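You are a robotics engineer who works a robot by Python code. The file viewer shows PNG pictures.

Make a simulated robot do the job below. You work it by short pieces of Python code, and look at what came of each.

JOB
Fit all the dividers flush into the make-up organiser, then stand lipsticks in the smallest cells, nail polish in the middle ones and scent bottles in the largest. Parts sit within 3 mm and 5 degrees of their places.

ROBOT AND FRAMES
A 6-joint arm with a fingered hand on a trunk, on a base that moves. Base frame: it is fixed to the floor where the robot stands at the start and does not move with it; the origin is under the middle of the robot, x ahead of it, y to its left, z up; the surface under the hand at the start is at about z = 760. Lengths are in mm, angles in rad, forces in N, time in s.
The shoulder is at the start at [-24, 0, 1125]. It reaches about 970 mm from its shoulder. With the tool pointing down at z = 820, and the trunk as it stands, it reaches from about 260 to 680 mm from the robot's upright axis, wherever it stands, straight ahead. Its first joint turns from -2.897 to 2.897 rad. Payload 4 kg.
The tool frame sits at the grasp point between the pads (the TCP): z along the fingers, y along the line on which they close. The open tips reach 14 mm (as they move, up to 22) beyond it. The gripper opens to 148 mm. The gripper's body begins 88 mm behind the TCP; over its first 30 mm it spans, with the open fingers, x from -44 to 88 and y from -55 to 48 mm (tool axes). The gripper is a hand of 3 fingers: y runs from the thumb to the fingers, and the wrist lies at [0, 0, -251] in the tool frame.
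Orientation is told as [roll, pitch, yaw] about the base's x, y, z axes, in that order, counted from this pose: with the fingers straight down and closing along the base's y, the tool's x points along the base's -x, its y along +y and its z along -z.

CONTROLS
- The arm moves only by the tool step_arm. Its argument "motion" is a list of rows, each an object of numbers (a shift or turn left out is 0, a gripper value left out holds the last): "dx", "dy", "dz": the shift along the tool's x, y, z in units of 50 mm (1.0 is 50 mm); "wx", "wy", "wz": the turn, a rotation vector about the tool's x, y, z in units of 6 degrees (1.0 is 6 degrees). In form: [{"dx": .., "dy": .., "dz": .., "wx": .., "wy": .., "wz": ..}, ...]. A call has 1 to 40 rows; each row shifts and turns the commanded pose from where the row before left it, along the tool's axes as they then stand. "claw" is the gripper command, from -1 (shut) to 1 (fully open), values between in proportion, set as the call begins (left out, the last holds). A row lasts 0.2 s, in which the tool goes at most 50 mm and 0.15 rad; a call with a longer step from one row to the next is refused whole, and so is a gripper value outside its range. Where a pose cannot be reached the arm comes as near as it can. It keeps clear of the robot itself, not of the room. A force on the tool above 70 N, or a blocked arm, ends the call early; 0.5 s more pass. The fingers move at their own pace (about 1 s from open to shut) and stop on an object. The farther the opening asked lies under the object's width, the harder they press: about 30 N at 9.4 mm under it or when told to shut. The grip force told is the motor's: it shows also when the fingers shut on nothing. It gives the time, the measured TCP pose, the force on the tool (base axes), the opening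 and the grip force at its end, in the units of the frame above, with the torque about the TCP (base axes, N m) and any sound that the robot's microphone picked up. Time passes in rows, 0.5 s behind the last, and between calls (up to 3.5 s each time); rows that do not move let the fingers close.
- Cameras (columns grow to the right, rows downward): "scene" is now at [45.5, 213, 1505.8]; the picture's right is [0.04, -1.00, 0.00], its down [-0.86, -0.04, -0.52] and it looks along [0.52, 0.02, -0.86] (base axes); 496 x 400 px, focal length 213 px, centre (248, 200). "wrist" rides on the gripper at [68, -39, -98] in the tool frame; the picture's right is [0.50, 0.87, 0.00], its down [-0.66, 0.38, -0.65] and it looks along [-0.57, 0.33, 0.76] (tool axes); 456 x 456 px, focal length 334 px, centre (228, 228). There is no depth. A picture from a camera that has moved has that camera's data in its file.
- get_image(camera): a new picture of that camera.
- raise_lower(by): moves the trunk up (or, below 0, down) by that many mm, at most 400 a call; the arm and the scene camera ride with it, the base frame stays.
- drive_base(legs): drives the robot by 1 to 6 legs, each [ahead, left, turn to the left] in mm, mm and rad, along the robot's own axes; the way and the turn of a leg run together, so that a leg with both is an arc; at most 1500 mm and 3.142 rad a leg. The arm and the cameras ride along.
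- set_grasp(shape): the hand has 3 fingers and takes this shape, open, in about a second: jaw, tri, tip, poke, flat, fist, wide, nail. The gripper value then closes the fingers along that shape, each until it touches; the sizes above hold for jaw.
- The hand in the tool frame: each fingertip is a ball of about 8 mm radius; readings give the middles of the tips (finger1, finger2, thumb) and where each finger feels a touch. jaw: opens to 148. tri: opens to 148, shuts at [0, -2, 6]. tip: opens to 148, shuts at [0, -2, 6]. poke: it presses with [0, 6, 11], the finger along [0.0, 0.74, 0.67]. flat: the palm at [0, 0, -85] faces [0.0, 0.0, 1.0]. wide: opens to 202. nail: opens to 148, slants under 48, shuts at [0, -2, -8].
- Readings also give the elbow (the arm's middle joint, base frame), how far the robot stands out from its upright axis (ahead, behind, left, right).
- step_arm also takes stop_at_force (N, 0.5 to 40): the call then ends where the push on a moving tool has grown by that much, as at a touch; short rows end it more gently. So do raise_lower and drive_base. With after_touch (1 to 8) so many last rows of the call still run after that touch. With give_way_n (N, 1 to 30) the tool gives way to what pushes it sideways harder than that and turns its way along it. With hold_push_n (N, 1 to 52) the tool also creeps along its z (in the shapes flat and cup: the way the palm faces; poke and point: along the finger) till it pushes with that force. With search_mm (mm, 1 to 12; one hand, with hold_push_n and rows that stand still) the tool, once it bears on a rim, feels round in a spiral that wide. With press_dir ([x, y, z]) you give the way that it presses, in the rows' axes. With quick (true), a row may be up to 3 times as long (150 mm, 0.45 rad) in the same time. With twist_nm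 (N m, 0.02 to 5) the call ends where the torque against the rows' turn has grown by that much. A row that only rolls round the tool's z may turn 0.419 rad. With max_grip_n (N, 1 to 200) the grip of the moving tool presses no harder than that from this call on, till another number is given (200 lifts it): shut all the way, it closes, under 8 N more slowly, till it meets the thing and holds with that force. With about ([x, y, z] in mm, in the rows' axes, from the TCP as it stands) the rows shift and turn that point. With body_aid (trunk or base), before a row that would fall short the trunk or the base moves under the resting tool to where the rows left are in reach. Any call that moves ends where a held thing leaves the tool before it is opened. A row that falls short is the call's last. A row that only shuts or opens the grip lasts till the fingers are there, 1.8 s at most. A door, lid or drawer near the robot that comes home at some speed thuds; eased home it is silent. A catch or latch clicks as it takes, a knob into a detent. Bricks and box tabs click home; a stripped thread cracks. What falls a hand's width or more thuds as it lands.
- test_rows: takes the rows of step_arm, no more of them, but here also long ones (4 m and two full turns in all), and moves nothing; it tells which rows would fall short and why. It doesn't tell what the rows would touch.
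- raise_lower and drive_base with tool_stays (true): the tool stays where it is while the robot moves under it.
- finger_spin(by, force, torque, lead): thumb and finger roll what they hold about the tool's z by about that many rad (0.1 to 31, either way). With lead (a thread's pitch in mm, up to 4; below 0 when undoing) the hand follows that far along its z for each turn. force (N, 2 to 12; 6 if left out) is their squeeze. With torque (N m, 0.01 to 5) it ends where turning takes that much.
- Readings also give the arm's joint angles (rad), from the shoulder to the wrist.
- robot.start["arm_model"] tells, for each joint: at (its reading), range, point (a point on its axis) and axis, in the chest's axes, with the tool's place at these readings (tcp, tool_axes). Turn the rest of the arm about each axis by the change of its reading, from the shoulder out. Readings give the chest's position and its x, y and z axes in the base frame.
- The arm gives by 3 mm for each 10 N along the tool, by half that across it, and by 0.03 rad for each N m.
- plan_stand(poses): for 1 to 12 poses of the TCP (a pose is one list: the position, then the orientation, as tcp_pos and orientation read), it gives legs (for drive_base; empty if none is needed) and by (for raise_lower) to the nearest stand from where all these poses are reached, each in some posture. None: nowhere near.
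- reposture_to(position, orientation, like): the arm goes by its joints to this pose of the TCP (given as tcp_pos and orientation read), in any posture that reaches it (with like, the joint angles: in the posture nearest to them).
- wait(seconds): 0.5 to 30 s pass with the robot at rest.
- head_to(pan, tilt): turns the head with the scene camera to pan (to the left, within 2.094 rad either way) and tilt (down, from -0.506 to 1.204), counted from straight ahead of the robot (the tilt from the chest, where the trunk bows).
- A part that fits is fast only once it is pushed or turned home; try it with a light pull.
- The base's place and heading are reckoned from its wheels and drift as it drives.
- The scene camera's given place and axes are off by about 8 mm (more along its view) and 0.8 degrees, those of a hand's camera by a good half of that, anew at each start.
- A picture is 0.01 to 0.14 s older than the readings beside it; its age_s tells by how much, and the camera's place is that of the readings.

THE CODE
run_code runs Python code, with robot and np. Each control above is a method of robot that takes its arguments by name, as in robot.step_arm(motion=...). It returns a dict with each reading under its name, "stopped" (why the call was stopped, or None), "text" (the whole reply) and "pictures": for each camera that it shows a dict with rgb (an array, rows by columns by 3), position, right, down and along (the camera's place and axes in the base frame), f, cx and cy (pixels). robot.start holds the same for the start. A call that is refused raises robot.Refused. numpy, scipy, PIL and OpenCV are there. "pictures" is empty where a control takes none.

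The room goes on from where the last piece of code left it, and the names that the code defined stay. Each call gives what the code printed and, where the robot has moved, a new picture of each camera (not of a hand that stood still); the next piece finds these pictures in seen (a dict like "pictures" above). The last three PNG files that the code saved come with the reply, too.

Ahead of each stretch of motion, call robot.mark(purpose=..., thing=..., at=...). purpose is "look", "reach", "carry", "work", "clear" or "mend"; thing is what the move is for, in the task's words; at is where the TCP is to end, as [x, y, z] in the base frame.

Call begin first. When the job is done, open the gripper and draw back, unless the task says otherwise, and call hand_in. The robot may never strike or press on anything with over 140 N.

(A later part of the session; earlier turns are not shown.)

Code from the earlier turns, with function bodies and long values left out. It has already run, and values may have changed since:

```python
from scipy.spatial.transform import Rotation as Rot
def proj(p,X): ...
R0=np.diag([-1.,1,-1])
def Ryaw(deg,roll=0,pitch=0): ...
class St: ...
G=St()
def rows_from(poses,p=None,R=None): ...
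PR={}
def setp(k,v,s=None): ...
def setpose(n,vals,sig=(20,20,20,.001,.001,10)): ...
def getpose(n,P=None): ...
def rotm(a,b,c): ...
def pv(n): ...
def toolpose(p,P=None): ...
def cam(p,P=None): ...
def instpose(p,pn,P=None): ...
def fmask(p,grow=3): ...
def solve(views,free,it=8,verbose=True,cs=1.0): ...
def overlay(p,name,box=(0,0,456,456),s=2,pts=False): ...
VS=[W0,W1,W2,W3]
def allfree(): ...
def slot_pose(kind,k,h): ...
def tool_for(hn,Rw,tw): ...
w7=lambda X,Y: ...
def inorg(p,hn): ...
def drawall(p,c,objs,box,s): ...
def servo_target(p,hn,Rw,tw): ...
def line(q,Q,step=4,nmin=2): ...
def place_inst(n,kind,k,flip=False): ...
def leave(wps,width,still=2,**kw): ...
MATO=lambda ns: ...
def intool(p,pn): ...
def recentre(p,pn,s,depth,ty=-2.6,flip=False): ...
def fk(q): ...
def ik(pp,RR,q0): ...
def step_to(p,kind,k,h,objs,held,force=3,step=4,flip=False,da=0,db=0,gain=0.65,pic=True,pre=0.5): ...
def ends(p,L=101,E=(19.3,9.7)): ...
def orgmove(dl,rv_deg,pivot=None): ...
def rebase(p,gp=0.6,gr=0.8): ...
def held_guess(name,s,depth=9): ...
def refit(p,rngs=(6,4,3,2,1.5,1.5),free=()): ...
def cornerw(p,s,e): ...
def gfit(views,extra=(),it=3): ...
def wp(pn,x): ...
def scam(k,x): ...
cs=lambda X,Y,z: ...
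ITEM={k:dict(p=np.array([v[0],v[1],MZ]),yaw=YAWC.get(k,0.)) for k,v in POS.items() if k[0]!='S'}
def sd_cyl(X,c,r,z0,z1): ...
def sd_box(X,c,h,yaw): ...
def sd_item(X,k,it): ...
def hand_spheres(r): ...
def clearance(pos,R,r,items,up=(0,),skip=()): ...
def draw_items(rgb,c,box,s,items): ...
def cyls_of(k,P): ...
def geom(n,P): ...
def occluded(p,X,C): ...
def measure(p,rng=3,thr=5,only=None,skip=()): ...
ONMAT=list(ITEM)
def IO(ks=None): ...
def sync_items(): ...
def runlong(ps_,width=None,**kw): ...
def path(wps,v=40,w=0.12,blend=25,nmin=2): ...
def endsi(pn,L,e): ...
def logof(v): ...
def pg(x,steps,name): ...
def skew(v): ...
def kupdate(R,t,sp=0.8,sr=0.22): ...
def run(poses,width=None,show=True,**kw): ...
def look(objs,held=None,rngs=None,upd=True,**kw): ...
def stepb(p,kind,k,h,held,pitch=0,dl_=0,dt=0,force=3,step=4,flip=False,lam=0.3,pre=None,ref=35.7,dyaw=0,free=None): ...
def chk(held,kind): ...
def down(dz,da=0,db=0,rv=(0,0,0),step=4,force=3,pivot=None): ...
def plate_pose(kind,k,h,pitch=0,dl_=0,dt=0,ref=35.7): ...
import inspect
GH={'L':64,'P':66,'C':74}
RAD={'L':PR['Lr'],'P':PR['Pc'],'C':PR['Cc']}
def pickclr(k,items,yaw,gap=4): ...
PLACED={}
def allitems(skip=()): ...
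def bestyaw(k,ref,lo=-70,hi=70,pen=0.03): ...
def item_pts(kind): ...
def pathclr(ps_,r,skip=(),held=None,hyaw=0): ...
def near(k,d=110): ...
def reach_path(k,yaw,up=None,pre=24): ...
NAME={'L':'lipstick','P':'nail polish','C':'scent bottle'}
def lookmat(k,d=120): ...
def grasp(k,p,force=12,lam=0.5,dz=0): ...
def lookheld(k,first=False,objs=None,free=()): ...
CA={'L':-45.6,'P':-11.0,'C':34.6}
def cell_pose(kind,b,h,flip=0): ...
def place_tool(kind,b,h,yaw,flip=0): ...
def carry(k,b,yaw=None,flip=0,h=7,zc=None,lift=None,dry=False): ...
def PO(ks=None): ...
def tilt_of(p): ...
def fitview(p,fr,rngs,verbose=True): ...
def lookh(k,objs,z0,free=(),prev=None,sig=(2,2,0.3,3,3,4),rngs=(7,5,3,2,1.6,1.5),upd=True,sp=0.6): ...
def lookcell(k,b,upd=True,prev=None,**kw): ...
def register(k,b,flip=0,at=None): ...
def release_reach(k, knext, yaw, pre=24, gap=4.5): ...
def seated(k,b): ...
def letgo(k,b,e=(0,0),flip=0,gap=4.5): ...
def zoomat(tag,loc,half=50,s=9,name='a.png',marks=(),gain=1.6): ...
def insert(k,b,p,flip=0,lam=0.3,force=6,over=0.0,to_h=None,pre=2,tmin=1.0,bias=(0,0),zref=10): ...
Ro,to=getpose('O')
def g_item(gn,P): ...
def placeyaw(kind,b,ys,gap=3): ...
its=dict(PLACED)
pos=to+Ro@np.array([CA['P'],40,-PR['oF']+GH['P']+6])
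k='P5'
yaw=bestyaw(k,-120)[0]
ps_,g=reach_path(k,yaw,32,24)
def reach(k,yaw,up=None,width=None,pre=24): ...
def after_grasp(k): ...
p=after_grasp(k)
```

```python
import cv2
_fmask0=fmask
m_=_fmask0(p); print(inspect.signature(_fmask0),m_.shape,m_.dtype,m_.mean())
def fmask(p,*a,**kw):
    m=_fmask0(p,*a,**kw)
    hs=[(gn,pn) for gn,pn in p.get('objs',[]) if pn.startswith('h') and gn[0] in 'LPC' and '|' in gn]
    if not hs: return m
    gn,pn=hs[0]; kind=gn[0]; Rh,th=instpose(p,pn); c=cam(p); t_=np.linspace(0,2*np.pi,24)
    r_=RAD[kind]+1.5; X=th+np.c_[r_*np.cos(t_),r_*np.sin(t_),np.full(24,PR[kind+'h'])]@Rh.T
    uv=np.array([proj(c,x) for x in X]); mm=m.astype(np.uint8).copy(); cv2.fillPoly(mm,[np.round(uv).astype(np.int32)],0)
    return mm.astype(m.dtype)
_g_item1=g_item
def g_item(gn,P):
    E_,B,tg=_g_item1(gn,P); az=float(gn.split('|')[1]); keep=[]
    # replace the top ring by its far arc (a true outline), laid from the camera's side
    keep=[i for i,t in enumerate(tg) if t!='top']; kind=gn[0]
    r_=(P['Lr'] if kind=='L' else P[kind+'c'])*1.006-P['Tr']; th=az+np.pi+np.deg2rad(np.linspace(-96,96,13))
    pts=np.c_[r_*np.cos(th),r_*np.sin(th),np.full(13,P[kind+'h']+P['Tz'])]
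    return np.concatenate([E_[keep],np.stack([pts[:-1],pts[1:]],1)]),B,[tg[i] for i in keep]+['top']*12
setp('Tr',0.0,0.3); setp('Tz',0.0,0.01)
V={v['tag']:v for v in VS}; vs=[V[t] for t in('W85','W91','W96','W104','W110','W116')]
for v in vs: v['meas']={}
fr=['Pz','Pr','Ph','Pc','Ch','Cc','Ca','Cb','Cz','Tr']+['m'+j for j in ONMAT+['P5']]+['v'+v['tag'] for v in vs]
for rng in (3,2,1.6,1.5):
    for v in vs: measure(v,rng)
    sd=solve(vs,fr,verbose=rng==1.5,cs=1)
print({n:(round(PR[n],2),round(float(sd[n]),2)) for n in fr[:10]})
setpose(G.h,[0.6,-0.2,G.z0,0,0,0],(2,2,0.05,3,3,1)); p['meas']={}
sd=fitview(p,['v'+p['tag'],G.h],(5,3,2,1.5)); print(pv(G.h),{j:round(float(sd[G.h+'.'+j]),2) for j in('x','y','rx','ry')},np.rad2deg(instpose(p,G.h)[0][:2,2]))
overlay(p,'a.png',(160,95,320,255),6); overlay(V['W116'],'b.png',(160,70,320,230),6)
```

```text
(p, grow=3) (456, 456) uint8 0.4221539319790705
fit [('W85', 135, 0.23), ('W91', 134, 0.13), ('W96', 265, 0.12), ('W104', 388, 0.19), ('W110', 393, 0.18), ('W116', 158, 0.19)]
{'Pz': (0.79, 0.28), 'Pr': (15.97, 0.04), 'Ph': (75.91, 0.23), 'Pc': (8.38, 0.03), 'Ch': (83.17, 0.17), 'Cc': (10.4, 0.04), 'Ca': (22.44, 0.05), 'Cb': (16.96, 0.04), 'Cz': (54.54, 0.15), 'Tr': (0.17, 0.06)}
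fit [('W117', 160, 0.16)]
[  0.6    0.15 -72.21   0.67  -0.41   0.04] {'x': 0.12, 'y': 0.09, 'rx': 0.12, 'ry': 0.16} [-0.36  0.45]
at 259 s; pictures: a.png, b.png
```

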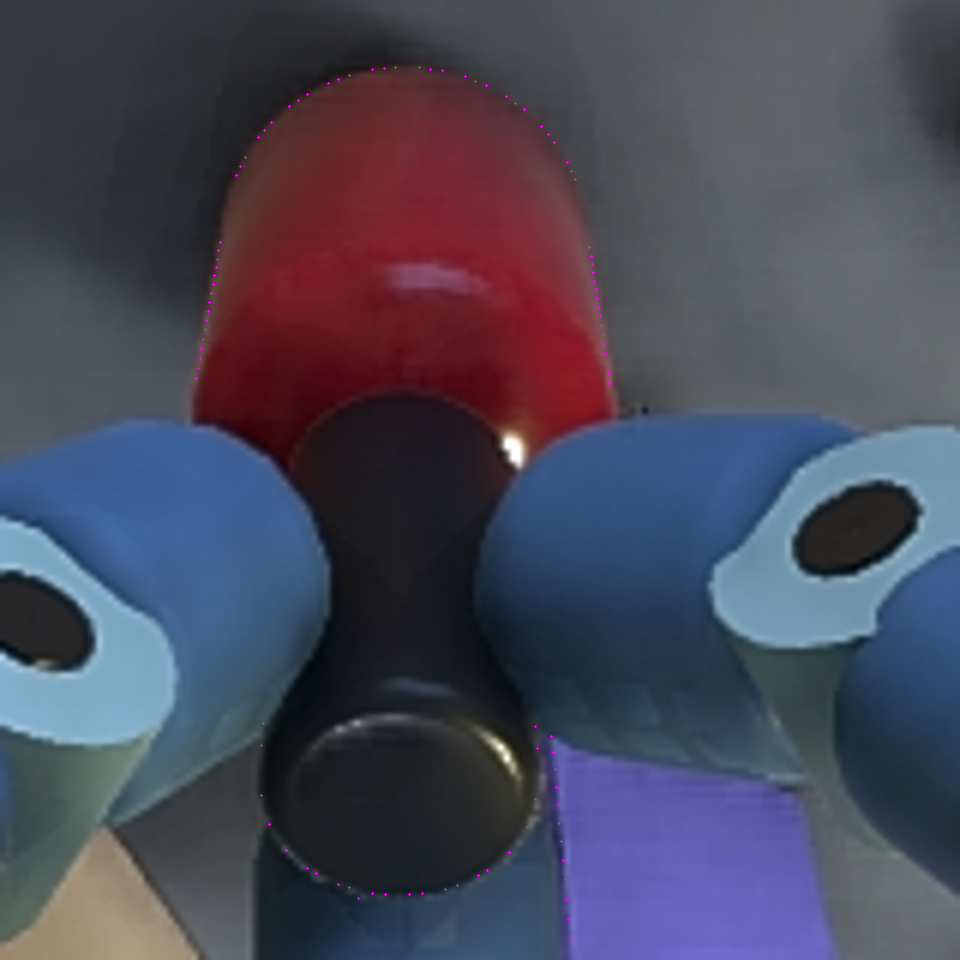

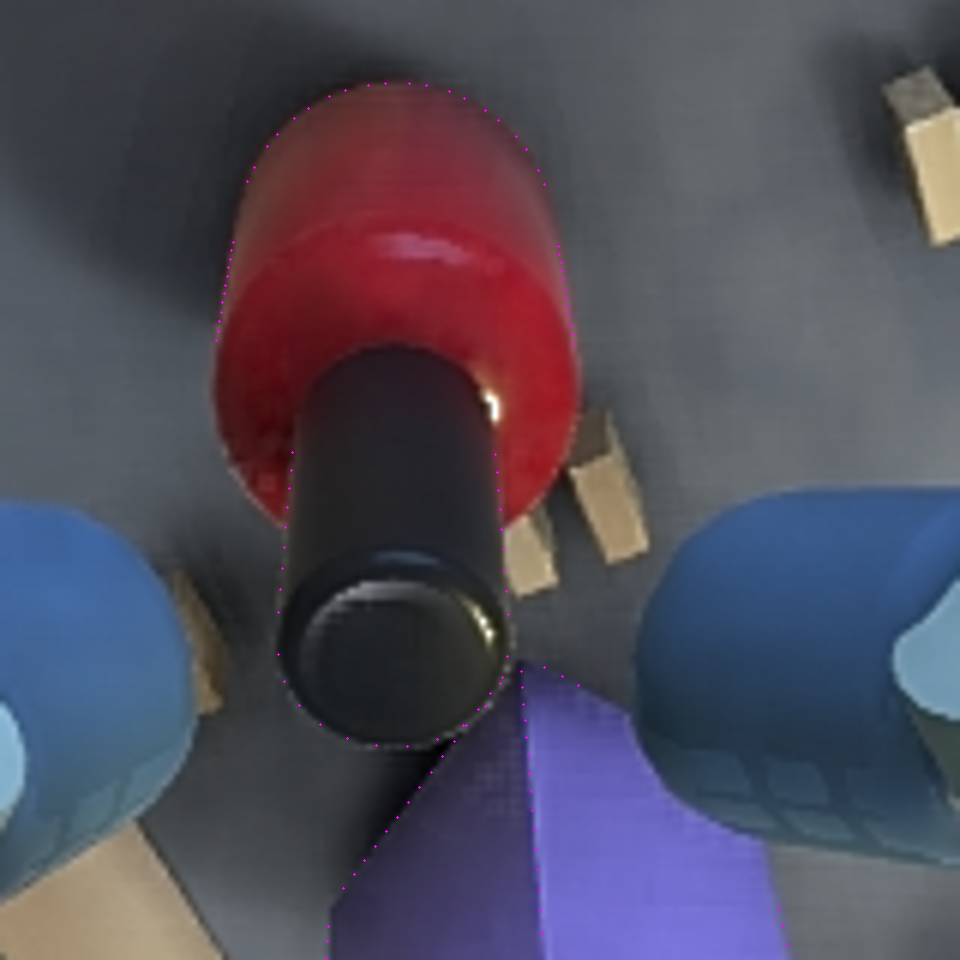

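```python
sync_items(); RAD['P']=PR['Pc']; RAD['C']=PR['Cc']
def carry(k,b,yaw=None,flip=0,h=5,zb=864,lift=104,dry=False,side=0):
    kind=k[0]; q,Q=place_tool(kind,b,h,yaw,flip); L=-G.z0
    d=(q-G.p)[:2]; d/=np.linalg.norm(d); Ro=getpose('O')[0]
    z1=769.2+L+lift; z2=zb+L; rv=Rot.from_matrix(G.R.T@Q).as_rotvec()
    wps=[(np.r_[G.p[:2],z1],G.R),(np.r_[G.p[:2]+d*200,z1+3],G.R@Rot.from_rotvec(0.25*rv).as_matrix()),(np.r_[q[:2]-d*12+Ro[:2,0]*side,z2],Q),(q+[0,0,26],Q),(q,Q)]
    ps_=path(wps,v=42,w=0.12,blend=18); hy=PR[G.h+'.rz']
    c=pathclr(ps_,RAD[kind]+7,skip=(k,),held=kind,hyaw=hy); print('rows',len(ps_),'clear hand/item',c)
    if dry: return ps_
    assert c[0][0]>1.0 and c[1][0]>2.5
    fin=place_tool(kind,b,-PR['oF'],yaw,flip)[0]
    robot.mark(purpose='carry',thing=NAME[kind],at=[float(x) for x in fin])
    return runlong(ps_)
r=carry(k,-80,-135,side=4)
p=lookcell(k,-80,sig=(2,2,0.1,1.5,1.5,0.1))
```

```text
rows 28 clear hand/item ((29.5, 'L4', 27), (7.8, 'L4', 27))
t 265.4 stop None | pos [629.0, -235.5, 881.9] ori [  -0.74    0.11 -134.87] | F [0.3, 0.2, -1.4] M [-0.01, 0.01, 0.0] | w 15.1 gf 9.7
    fingertips: [[11.5, 5.8, 5.7], [-11.2, 5.7, 4.9], [-0.3, -14.5, 5.7]]
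    touch: [[8.0, 3.7, 6.0], [-5.7, 2.7, 5.5], [-0.2, -9.3, 5.8]]
fit [('W118', 1156, 0.23)]
W118 corr [ 0.42 -0.08 -0.13 -0.07  0.1   0.18] err [-0.07  0.07 -0.25] [-0.28  0.37  0.26]
  held [  0.39  -1.31 -72.21  -0.48  -0.82   0.04] sd [0.09, 0.08, 0.1, 0.12, 0.15, 0.1]
   base error a,b [-0.98  1.38] h 4.77 tilt [ 1.27 -0.79] yaw -157.27
at 265 s; pictures: scene, wrist, a.png
```

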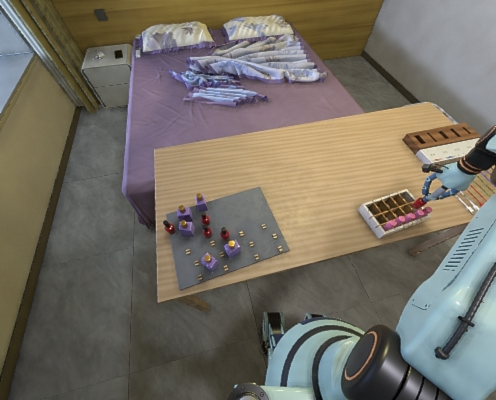

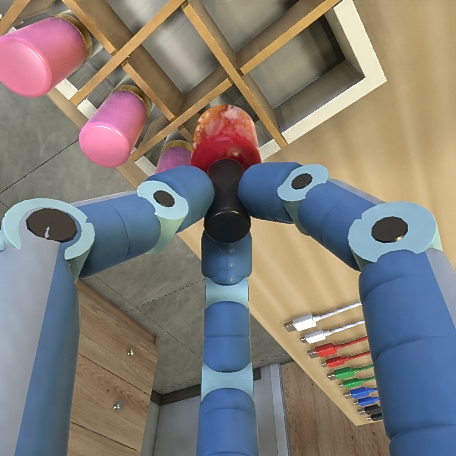

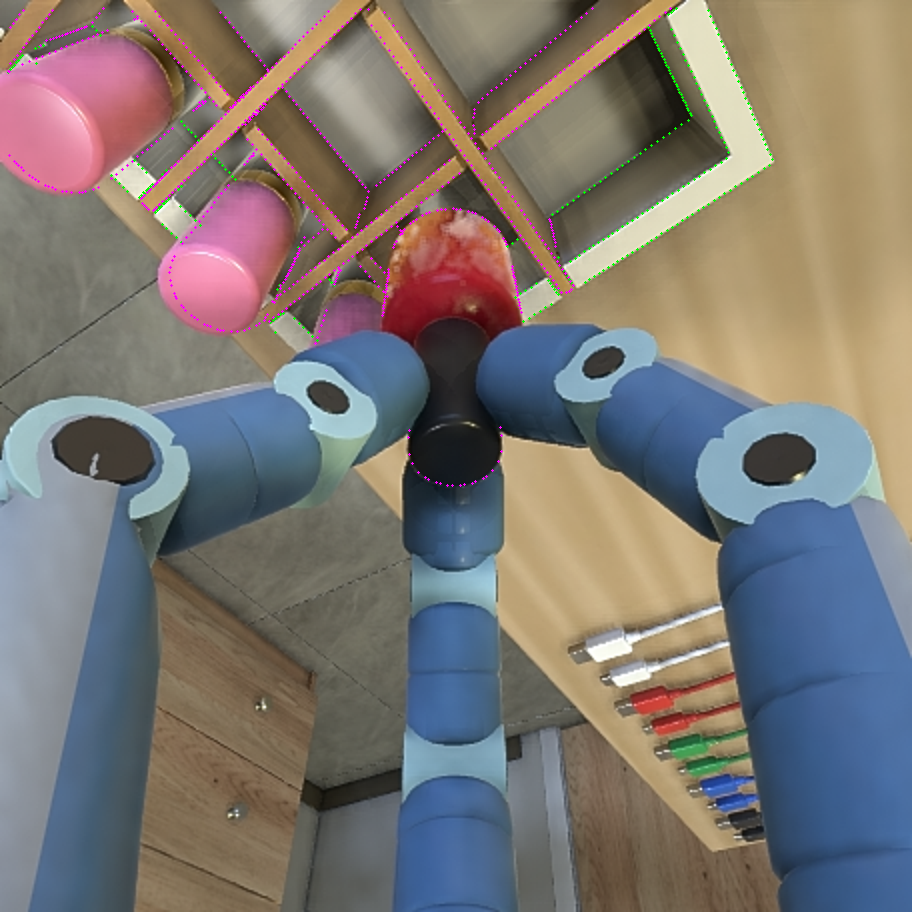

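```python
CA['P']=-11.1
r=insert(k,-80,p,tmin=2.0,lam=0.5,zref=8)
p,e,hh,e_=seated(k,-80)
```

```text
resid [-0.08  0.05 -0.13] cmd delta org [  0.66  -1.25 -40.71] rot [0. 0. 0.]
t 267.6 stop None | pos [629.2, -237.2, 841.1] ori [  -0.74    0.11 -134.87] | F [-0.1, -0.3, 1.0] M [-0.01, -0.01, 0.01] | w 15.1 gf 9.6
    fingertips: [[11.5, 5.8, 5.7], [-11.2, 5.7, 4.9], [-0.3, -14.5, 5.7]]
    touch: [[7.7, 3.4, 5.8], [-6.8, 2.7, 5.4], [-0.8, -10.4, 5.1]]
   F org [-0.21 -0.24  1.  ]
   seated? err a,b [-0.46 -0.5 ] over floor -0.08 eul [  -1.23   -0.82 -157.29]
at 268 s; pictures: scene, wrist, a.png
```

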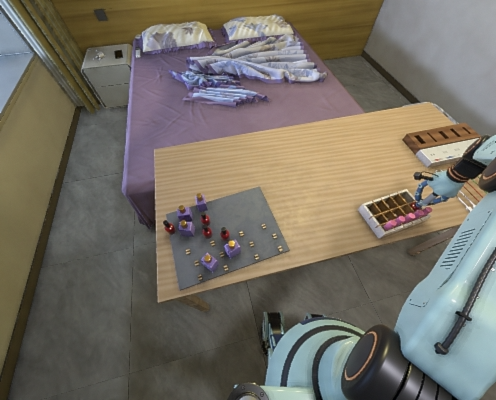

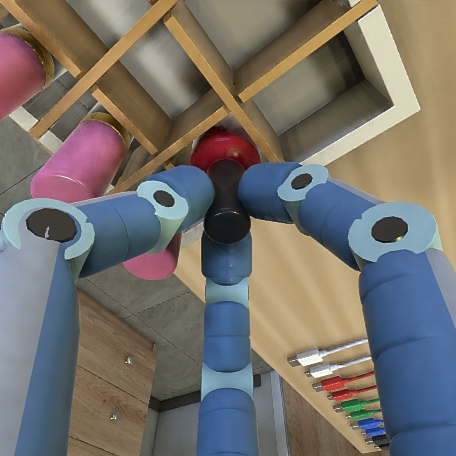

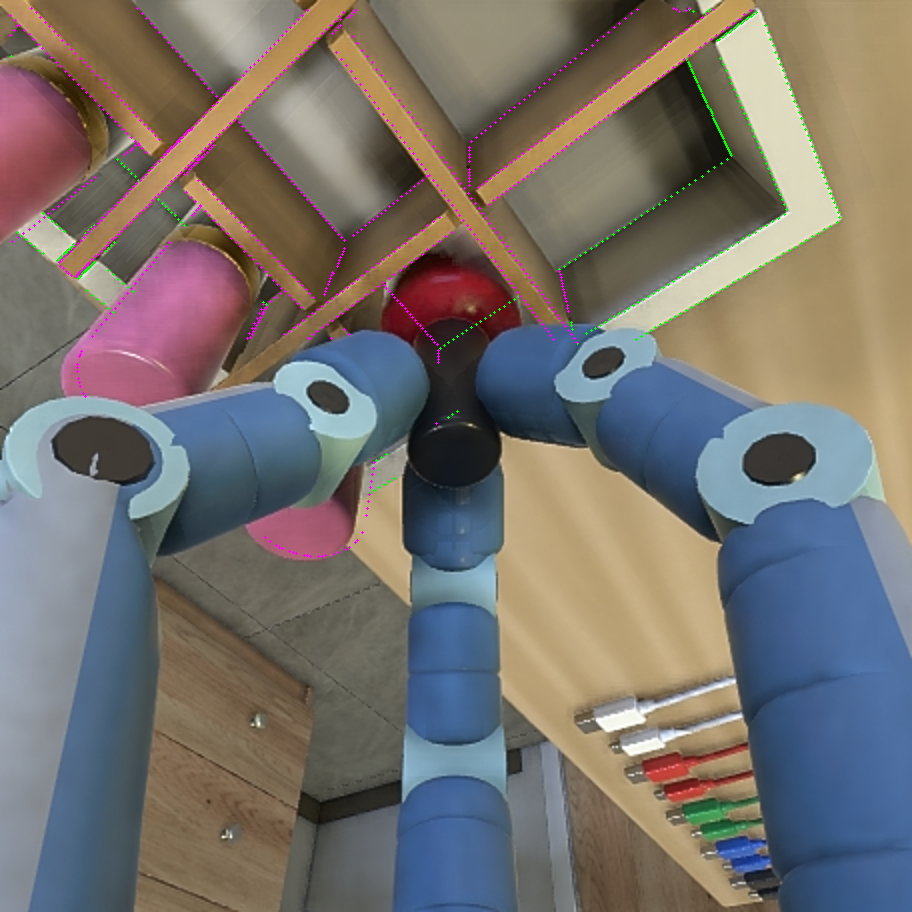

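```python
p=letgo(k,-80,e,gap=3.6)
def fitplaced(tags,extra=(),tilt=False):
    V={v['tag']:v for v in VS}; vs=[V[t] for t in tags]
    for j in PLACED:
        v=pv('i'+j); setpose('i'+j,v,(2,2,0.05,2 if tilt else 0.05,2 if tilt else 0.05,2 if j[0]=='C' else 0.05))
    for v in vs: v['meas']={}
    fr=['i'+j for j in PLACED]+['v'+v['tag'] for v in vs]+list(extra)
    for rng in (6,4,2.5,1.6,1.5):
        for v in vs: measure(v,rng)
        sd=solve(vs,fr,verbose=rng==1.5,cs=1)
    for j in PLACED:
        v=pv('i'+j); bb=round(v[1]/40)*40; PLACED[j]['p']=to+Ro@v[:3]
        print(j,bb,'err',np.round(v[:2]-[CA[j[0]],bb],2),'sd',round(float(sd['i'+j+'.x']),2),round(float(sd['i'+j+'.y']),2),np.round(v[3:],1))
    print({n:round(PR[n],2) for n in extra if n in PR})
print([(v['tag'],[n for g_,n in v['objs'][7:]]) for v in VS[-32:]])
```

```text
t 268.9 stop None | pos [629.1, -237.1, 840.7] ori [  -0.74    0.11 -134.87] | F [0.2, 0.8, -0.1] M [-0.01, -0.01, 0.01] | w 23.5 gf 0.1
    mean force: [-0.27, 0.15, 0.5]
    fingertips: [[17.1, 8.7, 6.4], [-17.1, 8.6, 4.9], [-0.1, -18.4, 5.9]]
   stands at err [-0.54 -0.43] yaw -0.0
[('W89', ['h89']), ('W90', []), ('W91', []), ('W92', []), ('W93', ['iL4', 'h93']), ('W94', ['iL4']), ('W95', ['iL4', 'iL5']), ('W96', []), ('W97', []), ('W98', ['iL4', 'iL5', 'h98']), ('W99', ['iL4', 'iL5']), ('W100', ['iL4', 'iL5']), ('W101', ['iL4', 'iL5']), ('W102', ['iL4', 'iL5']), ('W103', ['iL4', 'iL5', 'iL1']), ('W104', ['mC4']), ('W105', ['mC3', 'mC4', 'h105']), ('W106', ['iL4', 'iL5', 'iL1', 'h106']), ('W107', ['iL4', 'iL5', 'iL1']), ('W108', ['iL4', 'iL5', 'iL1']), ('W109', ['iL4', 'iL5', 'iL1', 'iL3']), ('W110', []), ('W111', []), ('W112', ['iL4', 'iL5', 'iL1', 'iL3', 'h112']), ('W113', ['iL4', 'iL5', 'iL1', 'iL3', 'h113']), ('W114', ['iL4',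 'iL5', 'iL1', 'iL3']), ('W115', ['iL4', 'iL5', 'iL1', 'iL3', 'iL2']), ('W116', []), ('W117', []), ('W118', ['iL4', 'iL5', 'iL1', 'iL3', 'iL2', 'h118']), ('W119', ['iL4', 'iL5', 'iL1', 'iL3', 'iL2']), ('W120', ['iL4', 'iL5', 'iL1', 'iL3', 'iL2', 'iP5'])]
at 269 s; pictures: scene, wrist, b.png
```

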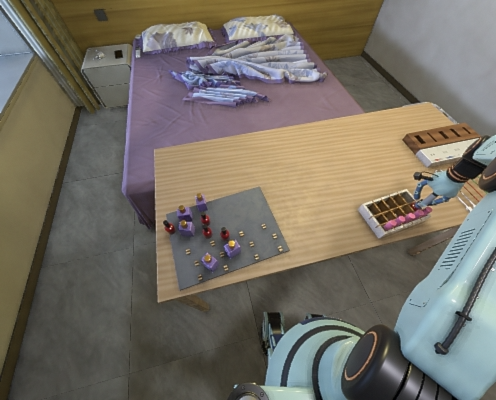

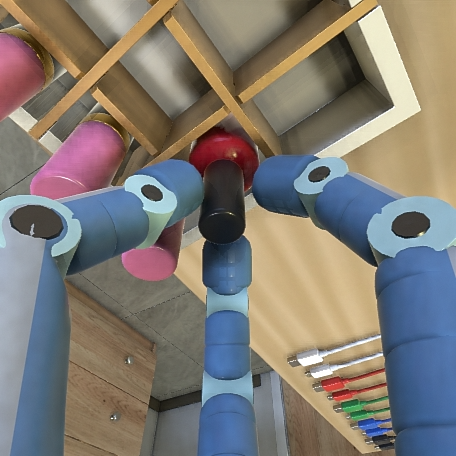

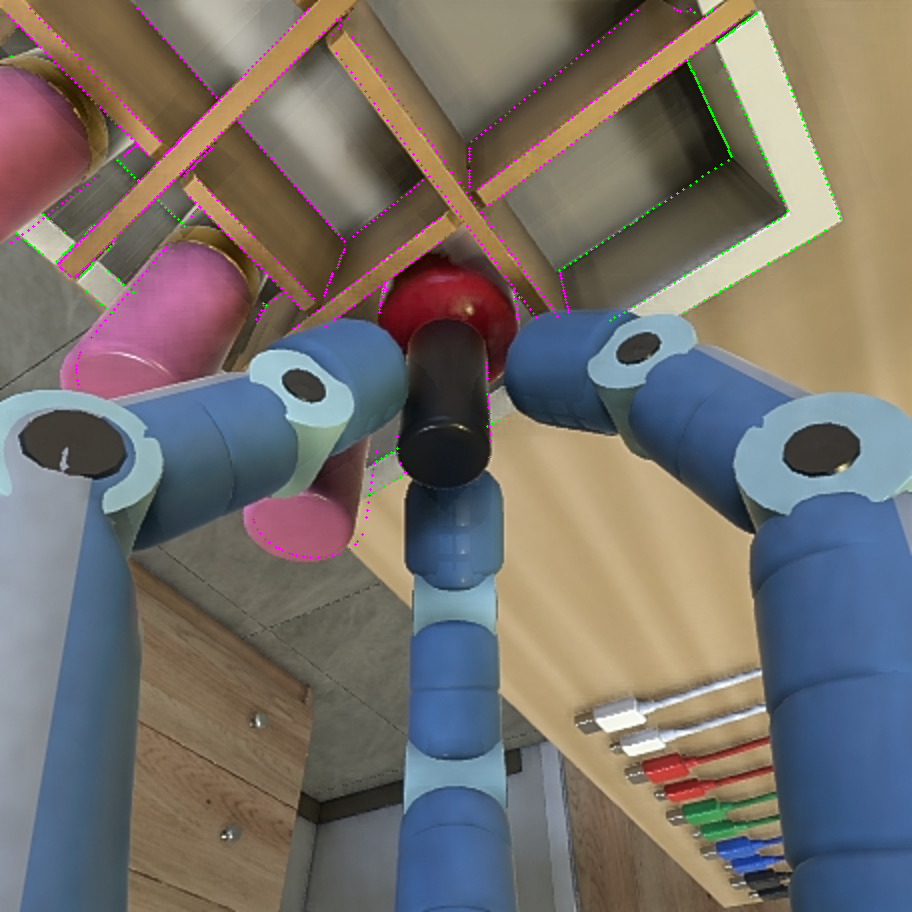

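```python
fitplaced(['W95','W103','W109','W115','W118','W120'],extra=('Lh','Lr'))
overlay(VS[-1],'a.png'); V={v['tag']:v for v in VS}; overlay(V['W118'],'b.png')
```

```text
fit [('W95', 1098, 0.16), ('W103', 1244, 0.18), ('W109', 1129, 0.18), ('W115', 952, 0.18), ('W118', 1207, 0.2), ('W120', 1217, 0.21)]
L4 -80 err [-0.86  1.56] sd 0.08 0.08 [-0. -0.  0.]
L5 -40 err [-1.55  0.42] sd 0.07 0.05 [ 0. -0.  0.]
L1 0 err [-1.6  -0.43] sd 0.08 0.05 [ 0. -0. -0.]
L3 40 err [0.67 0.85] sd 0.12 0.09 [ 0. -0. -0.]
L2 80 err [-1.89  0.5 ] sd 0.18 0.11 [ 0. -0. -0.]
P5 -80 err [-0.43 -0.14] sd 0.2 0.25 [ 0.  0. -0.]
{'Lh': 74.78, 'Lr': 11.04}
at 269 s; pictures: a.png, b.png
```

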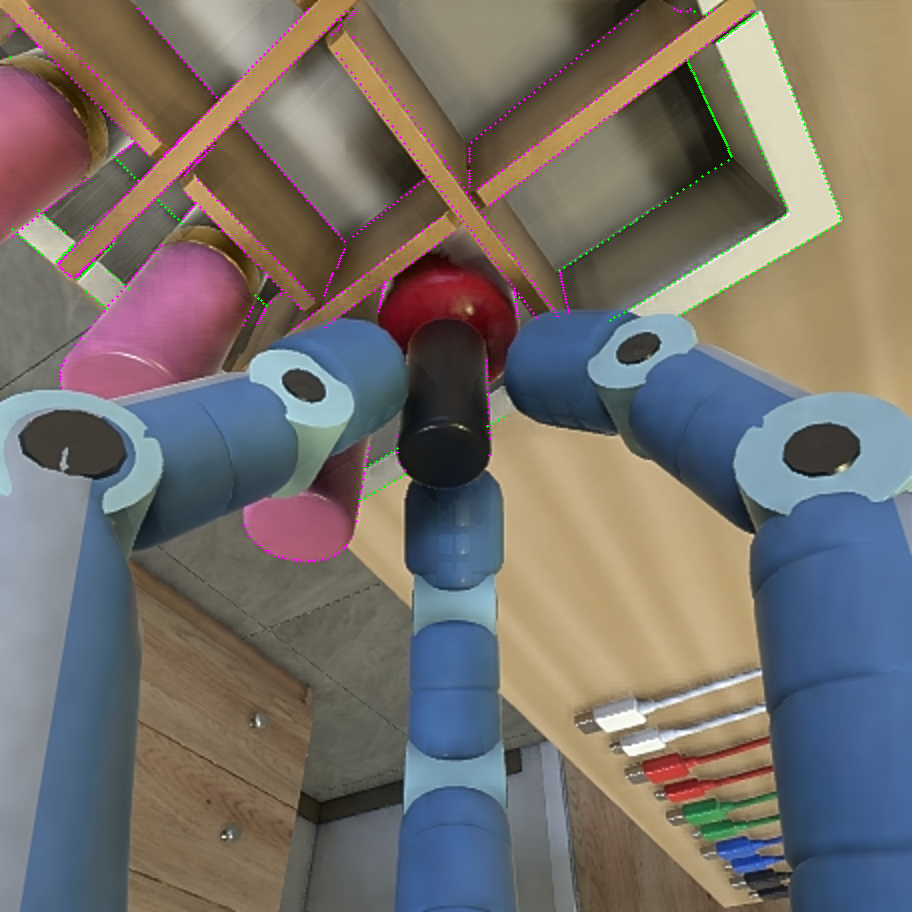

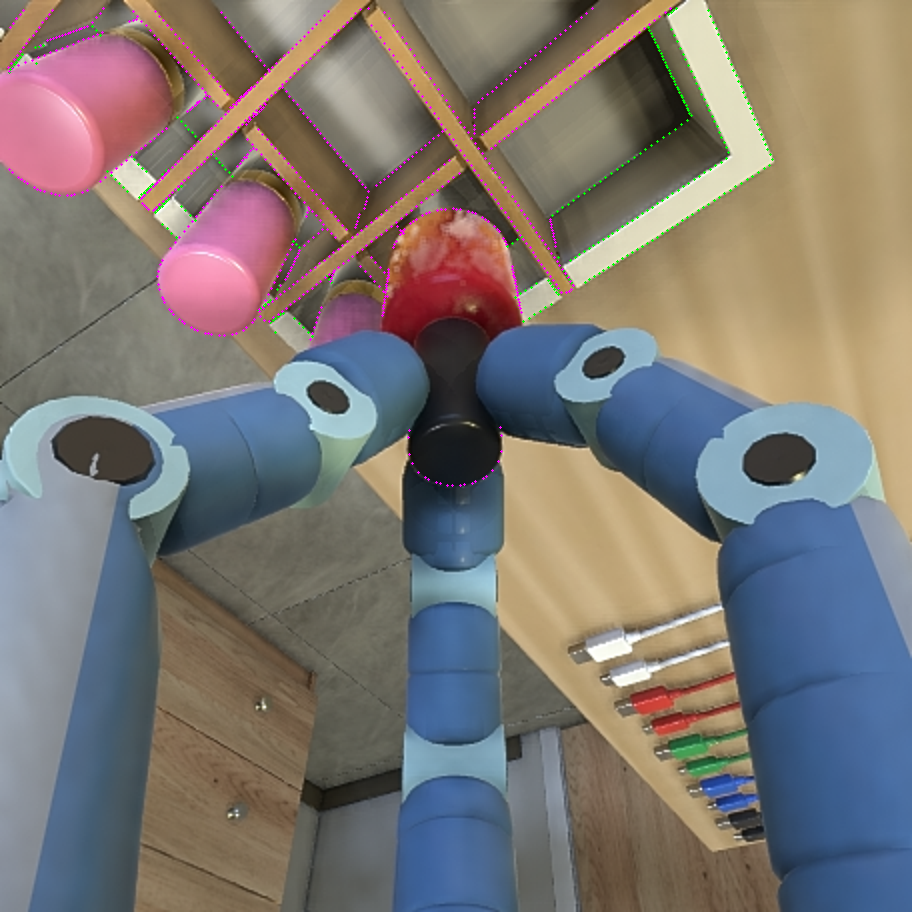

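```python
sync_items()
for j in ONMAT:
    if j[0]=='P': print(j,bestyaw(j,-125))
k='P4'; yaw=bestyaw(k,-125)[0]
r=reach(k,yaw,up=34)
p=lookmat(k)
```

```text
P1 (np.float64(-150.0), 18.504008345872307, 'C3')
P2 (np.float64(-126.0), 20.48083096009202, 'C1')
P3 (np.float64(-90.0), 18.77895687766545, 'P2')
P4 (np.float64(-126.0), 24.752356521275594, 'C5')
P4 yaw -126.0 rows 21 clear ((0.5, 'P5', 0), (99, None, None))
t 273.5 stop None | pos [481.8, 485.9, 865.2] ori [   0.11   -0.34 -126.11] | F [-0.5, -0.1, -0.8] M [-0.02, 0.04, 0.0] | w 24.4 gf 0.0
    fingertips: [[17.8, 10.1, 5.4], [-16.7, 10.1, 6.2], [0.4, -20.9, 6.8]]
fit [('W121', 294, 0.11)]
W121 view corr [-0.02  0.16 -0.06  0.01 -0.01 -0.  ]
   err [-1.15  0.35 -2.35] [-0.29  0.05 -0.19]
   P2 [538.4 568.1 769.2   0. ] moved [-1.4  2.5]
   P3 [489.5 552.1 769.2   0. ] moved [-0.8  0.7]
   P4 [482.8 486.  769.2   0. ] moved [-0.4  0.9]
   C4 [379.4 525.8 769.2  58.3] moved [-0.5  0.9]
   C5 [430.3 453.3 769.2 126.4] moved [-0.6 -1.4]
target in tool (array([ 1.37,  0.09, 95.65]), np.float64(53.810105596137596))
at 274 s; pictures: scene, wrist, a.png
```

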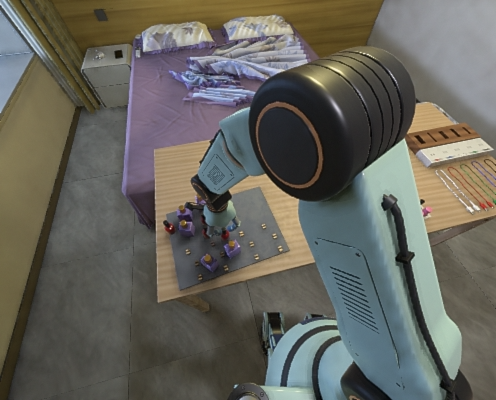

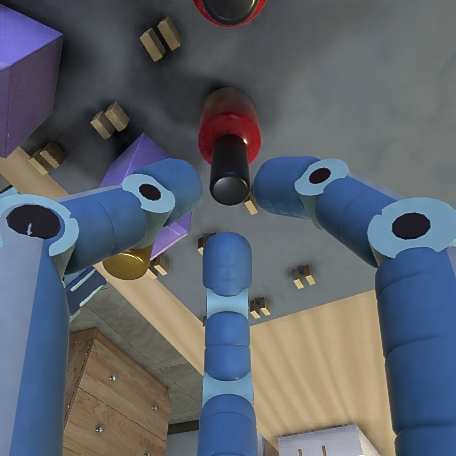

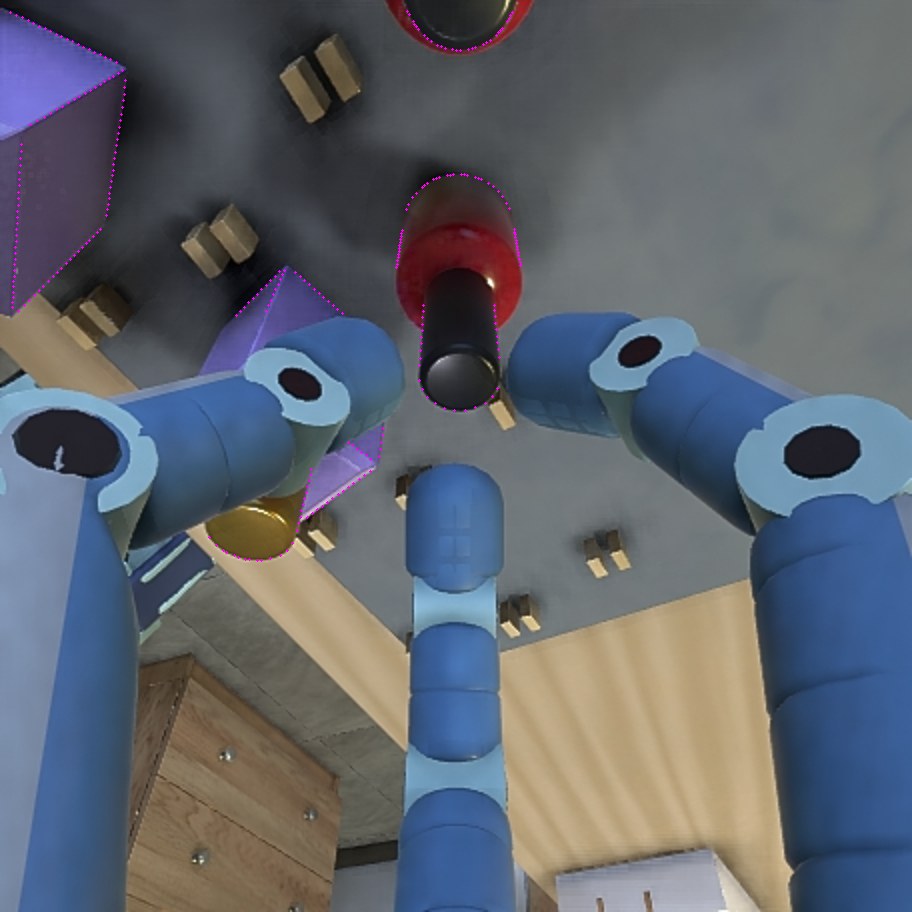

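```python
def after_grasp(k):
    kind=k[0]; ONMAT.remove(k)
    z0=769.2-(G.r['tcp_pos'][2]-0.6)
    Rh=(G.R@R0).T@rotm(0,0,ITEM[k]['yaw'] if kind=='C' else 0); e=Rot.from_matrix(Rh).as_euler('xyz',degrees=True)
    setpose('h0'+k,[0,0,z0,e[0],e[1],e[2] if kind=='C' else 0],(3,3,3,5,5,5)); rz=3 if kind=='C' else 0.1
    zc=G.p[2]; p=lookh(k,IO(near(k,130)),z0,prev='h0'+k,sig=(2,2,0.3,1.5,1.5,rz))
    R,t=toolpose(p); z1=769.2-(0.55*t[2]+0.3*(G.r['tcp_pos'][2]-0.5)+0.15*zc)
    print('   z0 reading',round(z0,2),'view',round(769.2-t[2],2),'chain',round(769.2-zc,2),'->',round(z1,2))
    v=pv(G.h).copy(); v[2]=z1; setpose(G.h,v,(2,2,0.05,1.5,1.5,rz)); fitview(p,['v'+p['tag'],G.h],(3,2,1.5),verbose=False)
    G.z0=z1; G.hg=G.h
    Rh,th=instpose(p,G.h); print('   held',pv(G.h),'base now',np.round(th,1),'was',np.round(ITEM[k]['p'],1),'tilt',np.round(np.rad2deg(Rh[:2,2]),2))
    overlay(p,'c.png'); return p
r=grasp(k,p,lam=0.5,force=14)
p=after_grasp(k)
assert 9<r['width']<19 and np.abs(pv(G.h)[3:5]).max()<3
yp,cl=placeyaw('P',-40,np.arange(-150,-115,2.)); print(yp,cl)
r=carry(k,-40,yp,side=4)
p=lookcell(k,-40,sig=(2,2,0.1,1.5,1.5,0.1))
```

```text
clear ((24.7, 'C5', 2), (99, None, None))
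t 274.5 stop None | pos [484.5, 486.8, 843.5] ori [   0.11   -0.23 -126.11] | F [0.4, 0.9, -0.9] M [0.04, -0.03, 0.02] | w 24.4 gf 0.1
    fingertips: [[17.8, 10.1, 5.4], [-16.7, 10.1, 6.2], [0.4, -20.9, 6.8]]
t 275.7 stop None | pos [484.4, 486.7, 843.6] ori [   0.11   -0.23 -126.11] | F [1.0, -0.3, 0.0] M [-0.01, 0.02, -0.02] | w 13.1 gf 14.1
    mean force: [-0.14, -0.32, 0.05]
    fingertips: [[10.0, 5.0, 5.5], [-11.7, 7.1, 6.0], [0.4, -14.4, 5.1]]
    touch: [[6.0, 2.8, 5.3], [-8.0, 3.5, 5.6], [0.2, -9.3, 4.7]]
   tips radii [11.18 13.69 14.41] mean [-0.43 -0.77  5.53]
fit [('W122', 287, 0.12)]
W122 corr [ 0.39 -0.05  0.74 -0.06  0.   -0.05] err [ 1.04  0.56 -0.37] [-0.22  0.03 -0.19]
  held [  0.74   0.02 -73.85  -0.07   1.04   0.  ] sd [0.16, 0.12, 0.28, 0.15, 0.22, 0.1]
   z0 reading -73.8 view -74.05 chain -74.42 -> -74.06
   held [  0.77   0.07 -74.06  -0.12   1.16   0.  ] base now [483.7 485.6 769.2] was [482.8 486.  769.2] tilt [-0.56 -0.78]
-132.0 4.7
rows 24 clear hand/item ((30.8, 'P5', 23), (8.7, 'P5', 23))
t 280.9 stop None | pos [613.8, -198.5, 885.0] ori [  -0.06   -1.32 -131.89] | F [0.1, -0.3, 0.1] M [0.0, 0.0, 0.01] | w 13.3 gf 13.9
    fingertips: [[10.0, 5.0, 5.5], [-11.7, 6.1, 5.2], [0.4, -14.4, 5.1]]
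    touch: [[6.9, 3.5, 5.1], [-8.0, 4.1, 6.5], [-0.5, -8.9, 4.5]]
fit [('W123', 1349, 0.25)]
W123 corr [ 0.29  0.59 -0.58  0.08  0.1   0.12] err [-1.27 -1.33  1.17] [0.03 0.32 0.17]
  held [  0.26   0.15 -74.04  -0.13   1.33   0.  ] sd [0.09, 0.09, 0.1, 0.12, 0.14, 0.1]
   base error a,b [-1.54 -0.4 ] h 6.19 tilt [ 0.14 -0.23] yaw -154.4
at 281 s; pictures: scene, wrist, c.png, a.png
```

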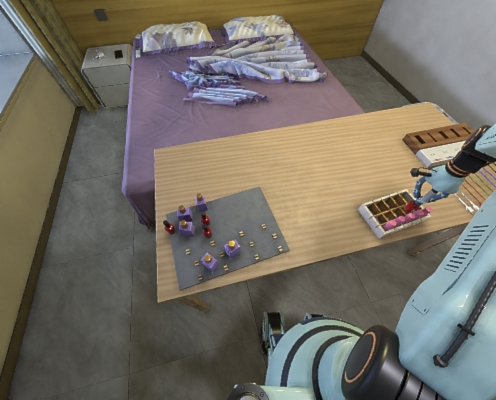

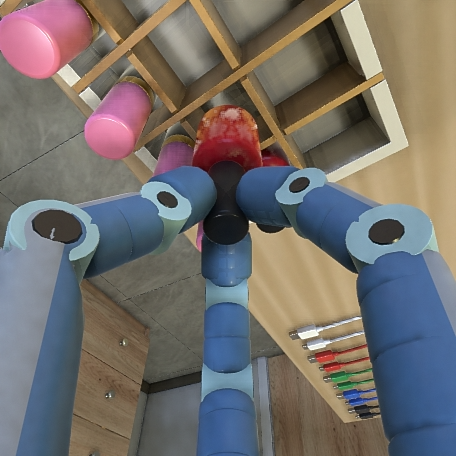

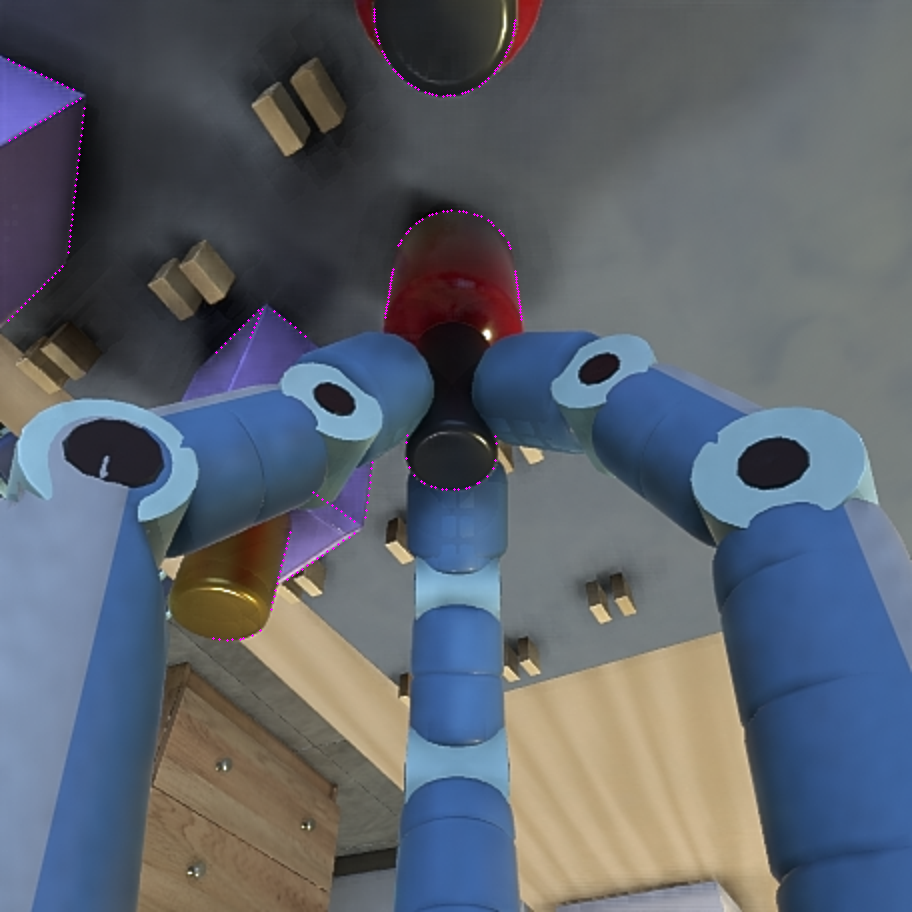

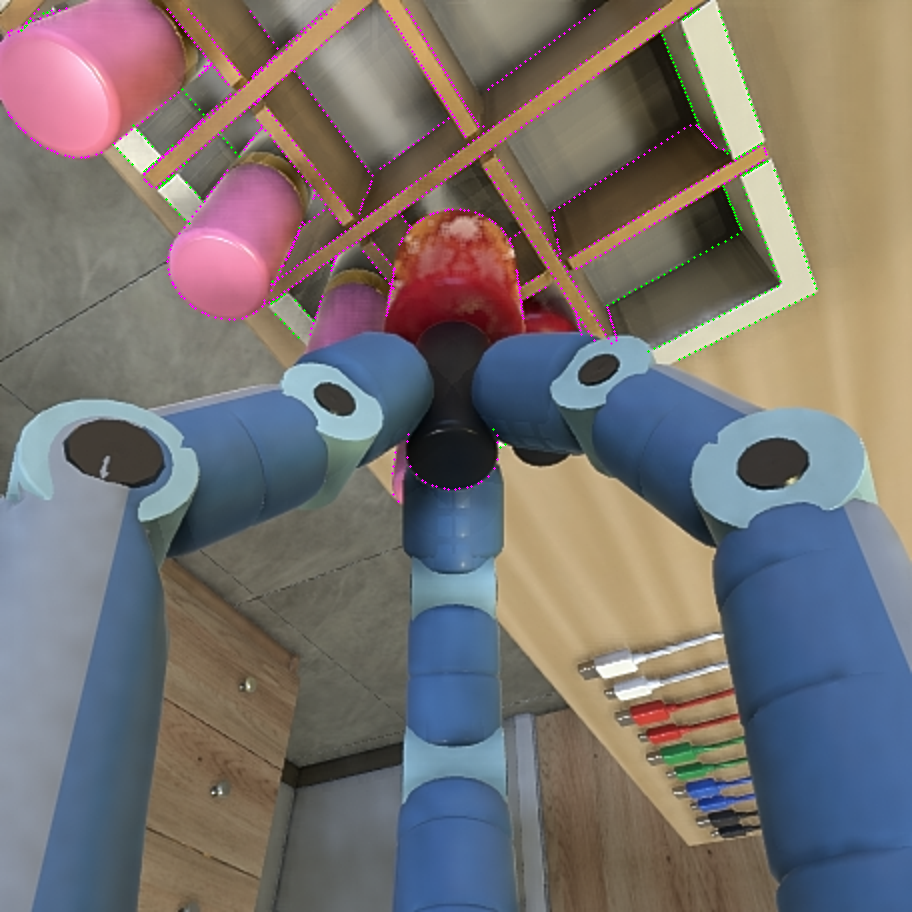

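```python
r=insert(k,-40,p,tmin=2.0,lam=0.5,zref=8)
p,e,hh,e_=seated(k,-40)
if np.abs(e).max()<1.9 and hh<1.5:
    p=letgo(k,-40,e,gap=3.6)
    k='P2'; yaw=bestyaw(k,-130)[0]
    r=reach(k,yaw,up=34)
    p=lookmat(k)
```

```text
resid [-0.71 -0.35  0.48] cmd delta org [  1.17   0.26 -41.82] rot [0. 0. 0.]
t 283.1 stop None | pos [616.3, -196.2, 842.4] ori [  -0.06   -1.32 -131.78] | F [0.0, 0.3, -0.7] M [-0.01, -0.01, 0.02] | w 13.3 gf 14.3
    fingertips: [[10.0, 5.0, 5.5], [-11.9, 6.3, 5.3], [0.4, -14.4, 5.1]]
    touch: [[6.7, 2.4, 5.4], [-7.5, 4.3, 5.3], [0.1, -9.3, 5.2]]
   F org [ 0.12  0.28 -0.7 ]
   seated? err a,b [ 1.46 -0.04] over floor -0.67 eul [  -0.26   -0.03 -154.43]
t 284.4 stop None | pos [616.2, -196.2, 842.8] ori [  -0.06   -1.32 -131.89] | F [0.0, -0.7, 0.4] M [0.02, 0.0, 0.02] | w 23.1 gf 0.0
    mean force: [-0.16, -0.15, -0.11]
    fingertips: [[16.8, 8.9, 5.7], [-16.9, 8.3, 5.8], [0.2, -18.9, 6.2]]
   stands at err [ 1.41 -0.92] yaw 0.0
P2 yaw -131.0 rows 22 clear ((0.8, 'P4', 0), (99, None, None))
t 289.3 stop None | pos [540.1, 570.3, 867.8] ori [  -0.17   -0.06 -131.15] | F [0.0, 0.6, 0.2] M [-0.02, 0.0, 0.04] | w 24.0 gf 0.1
    fingertips: [[17.1, 9.5, 5.9], [-17.3, 10.5, 5.9], [-0.8, -20.4, 6.3]]
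fit [('W126', 512, 0.19)]
W126 view corr [ 0.01  0.22  0.11  0.03 -0.04  0.  ]
   err [1.28 1.35 0.71] [ 0.06  0.05 -0.08]
   P2 [538.7 565.9 769.2   0. ] moved [ 0.3 -2.1]
   P3 [489.2 551.3 769.2   0. ] moved [-0.3 -0.9]
   C1 [610.  590.8 769.2  16.6] moved [-1.8 -1.1]
   C2 [557.7 646.3 769.2 103.8] moved [2.  0.7]
   C3 [495.4 626.6 769.2  92. ] moved [-0.6  0.2]
target in tool (array([-3.28,  1.68, 98.7 ]), np.float64(48.91617916606774))
at 289 s; pictures: scene, wrist, b.png, a.png
```

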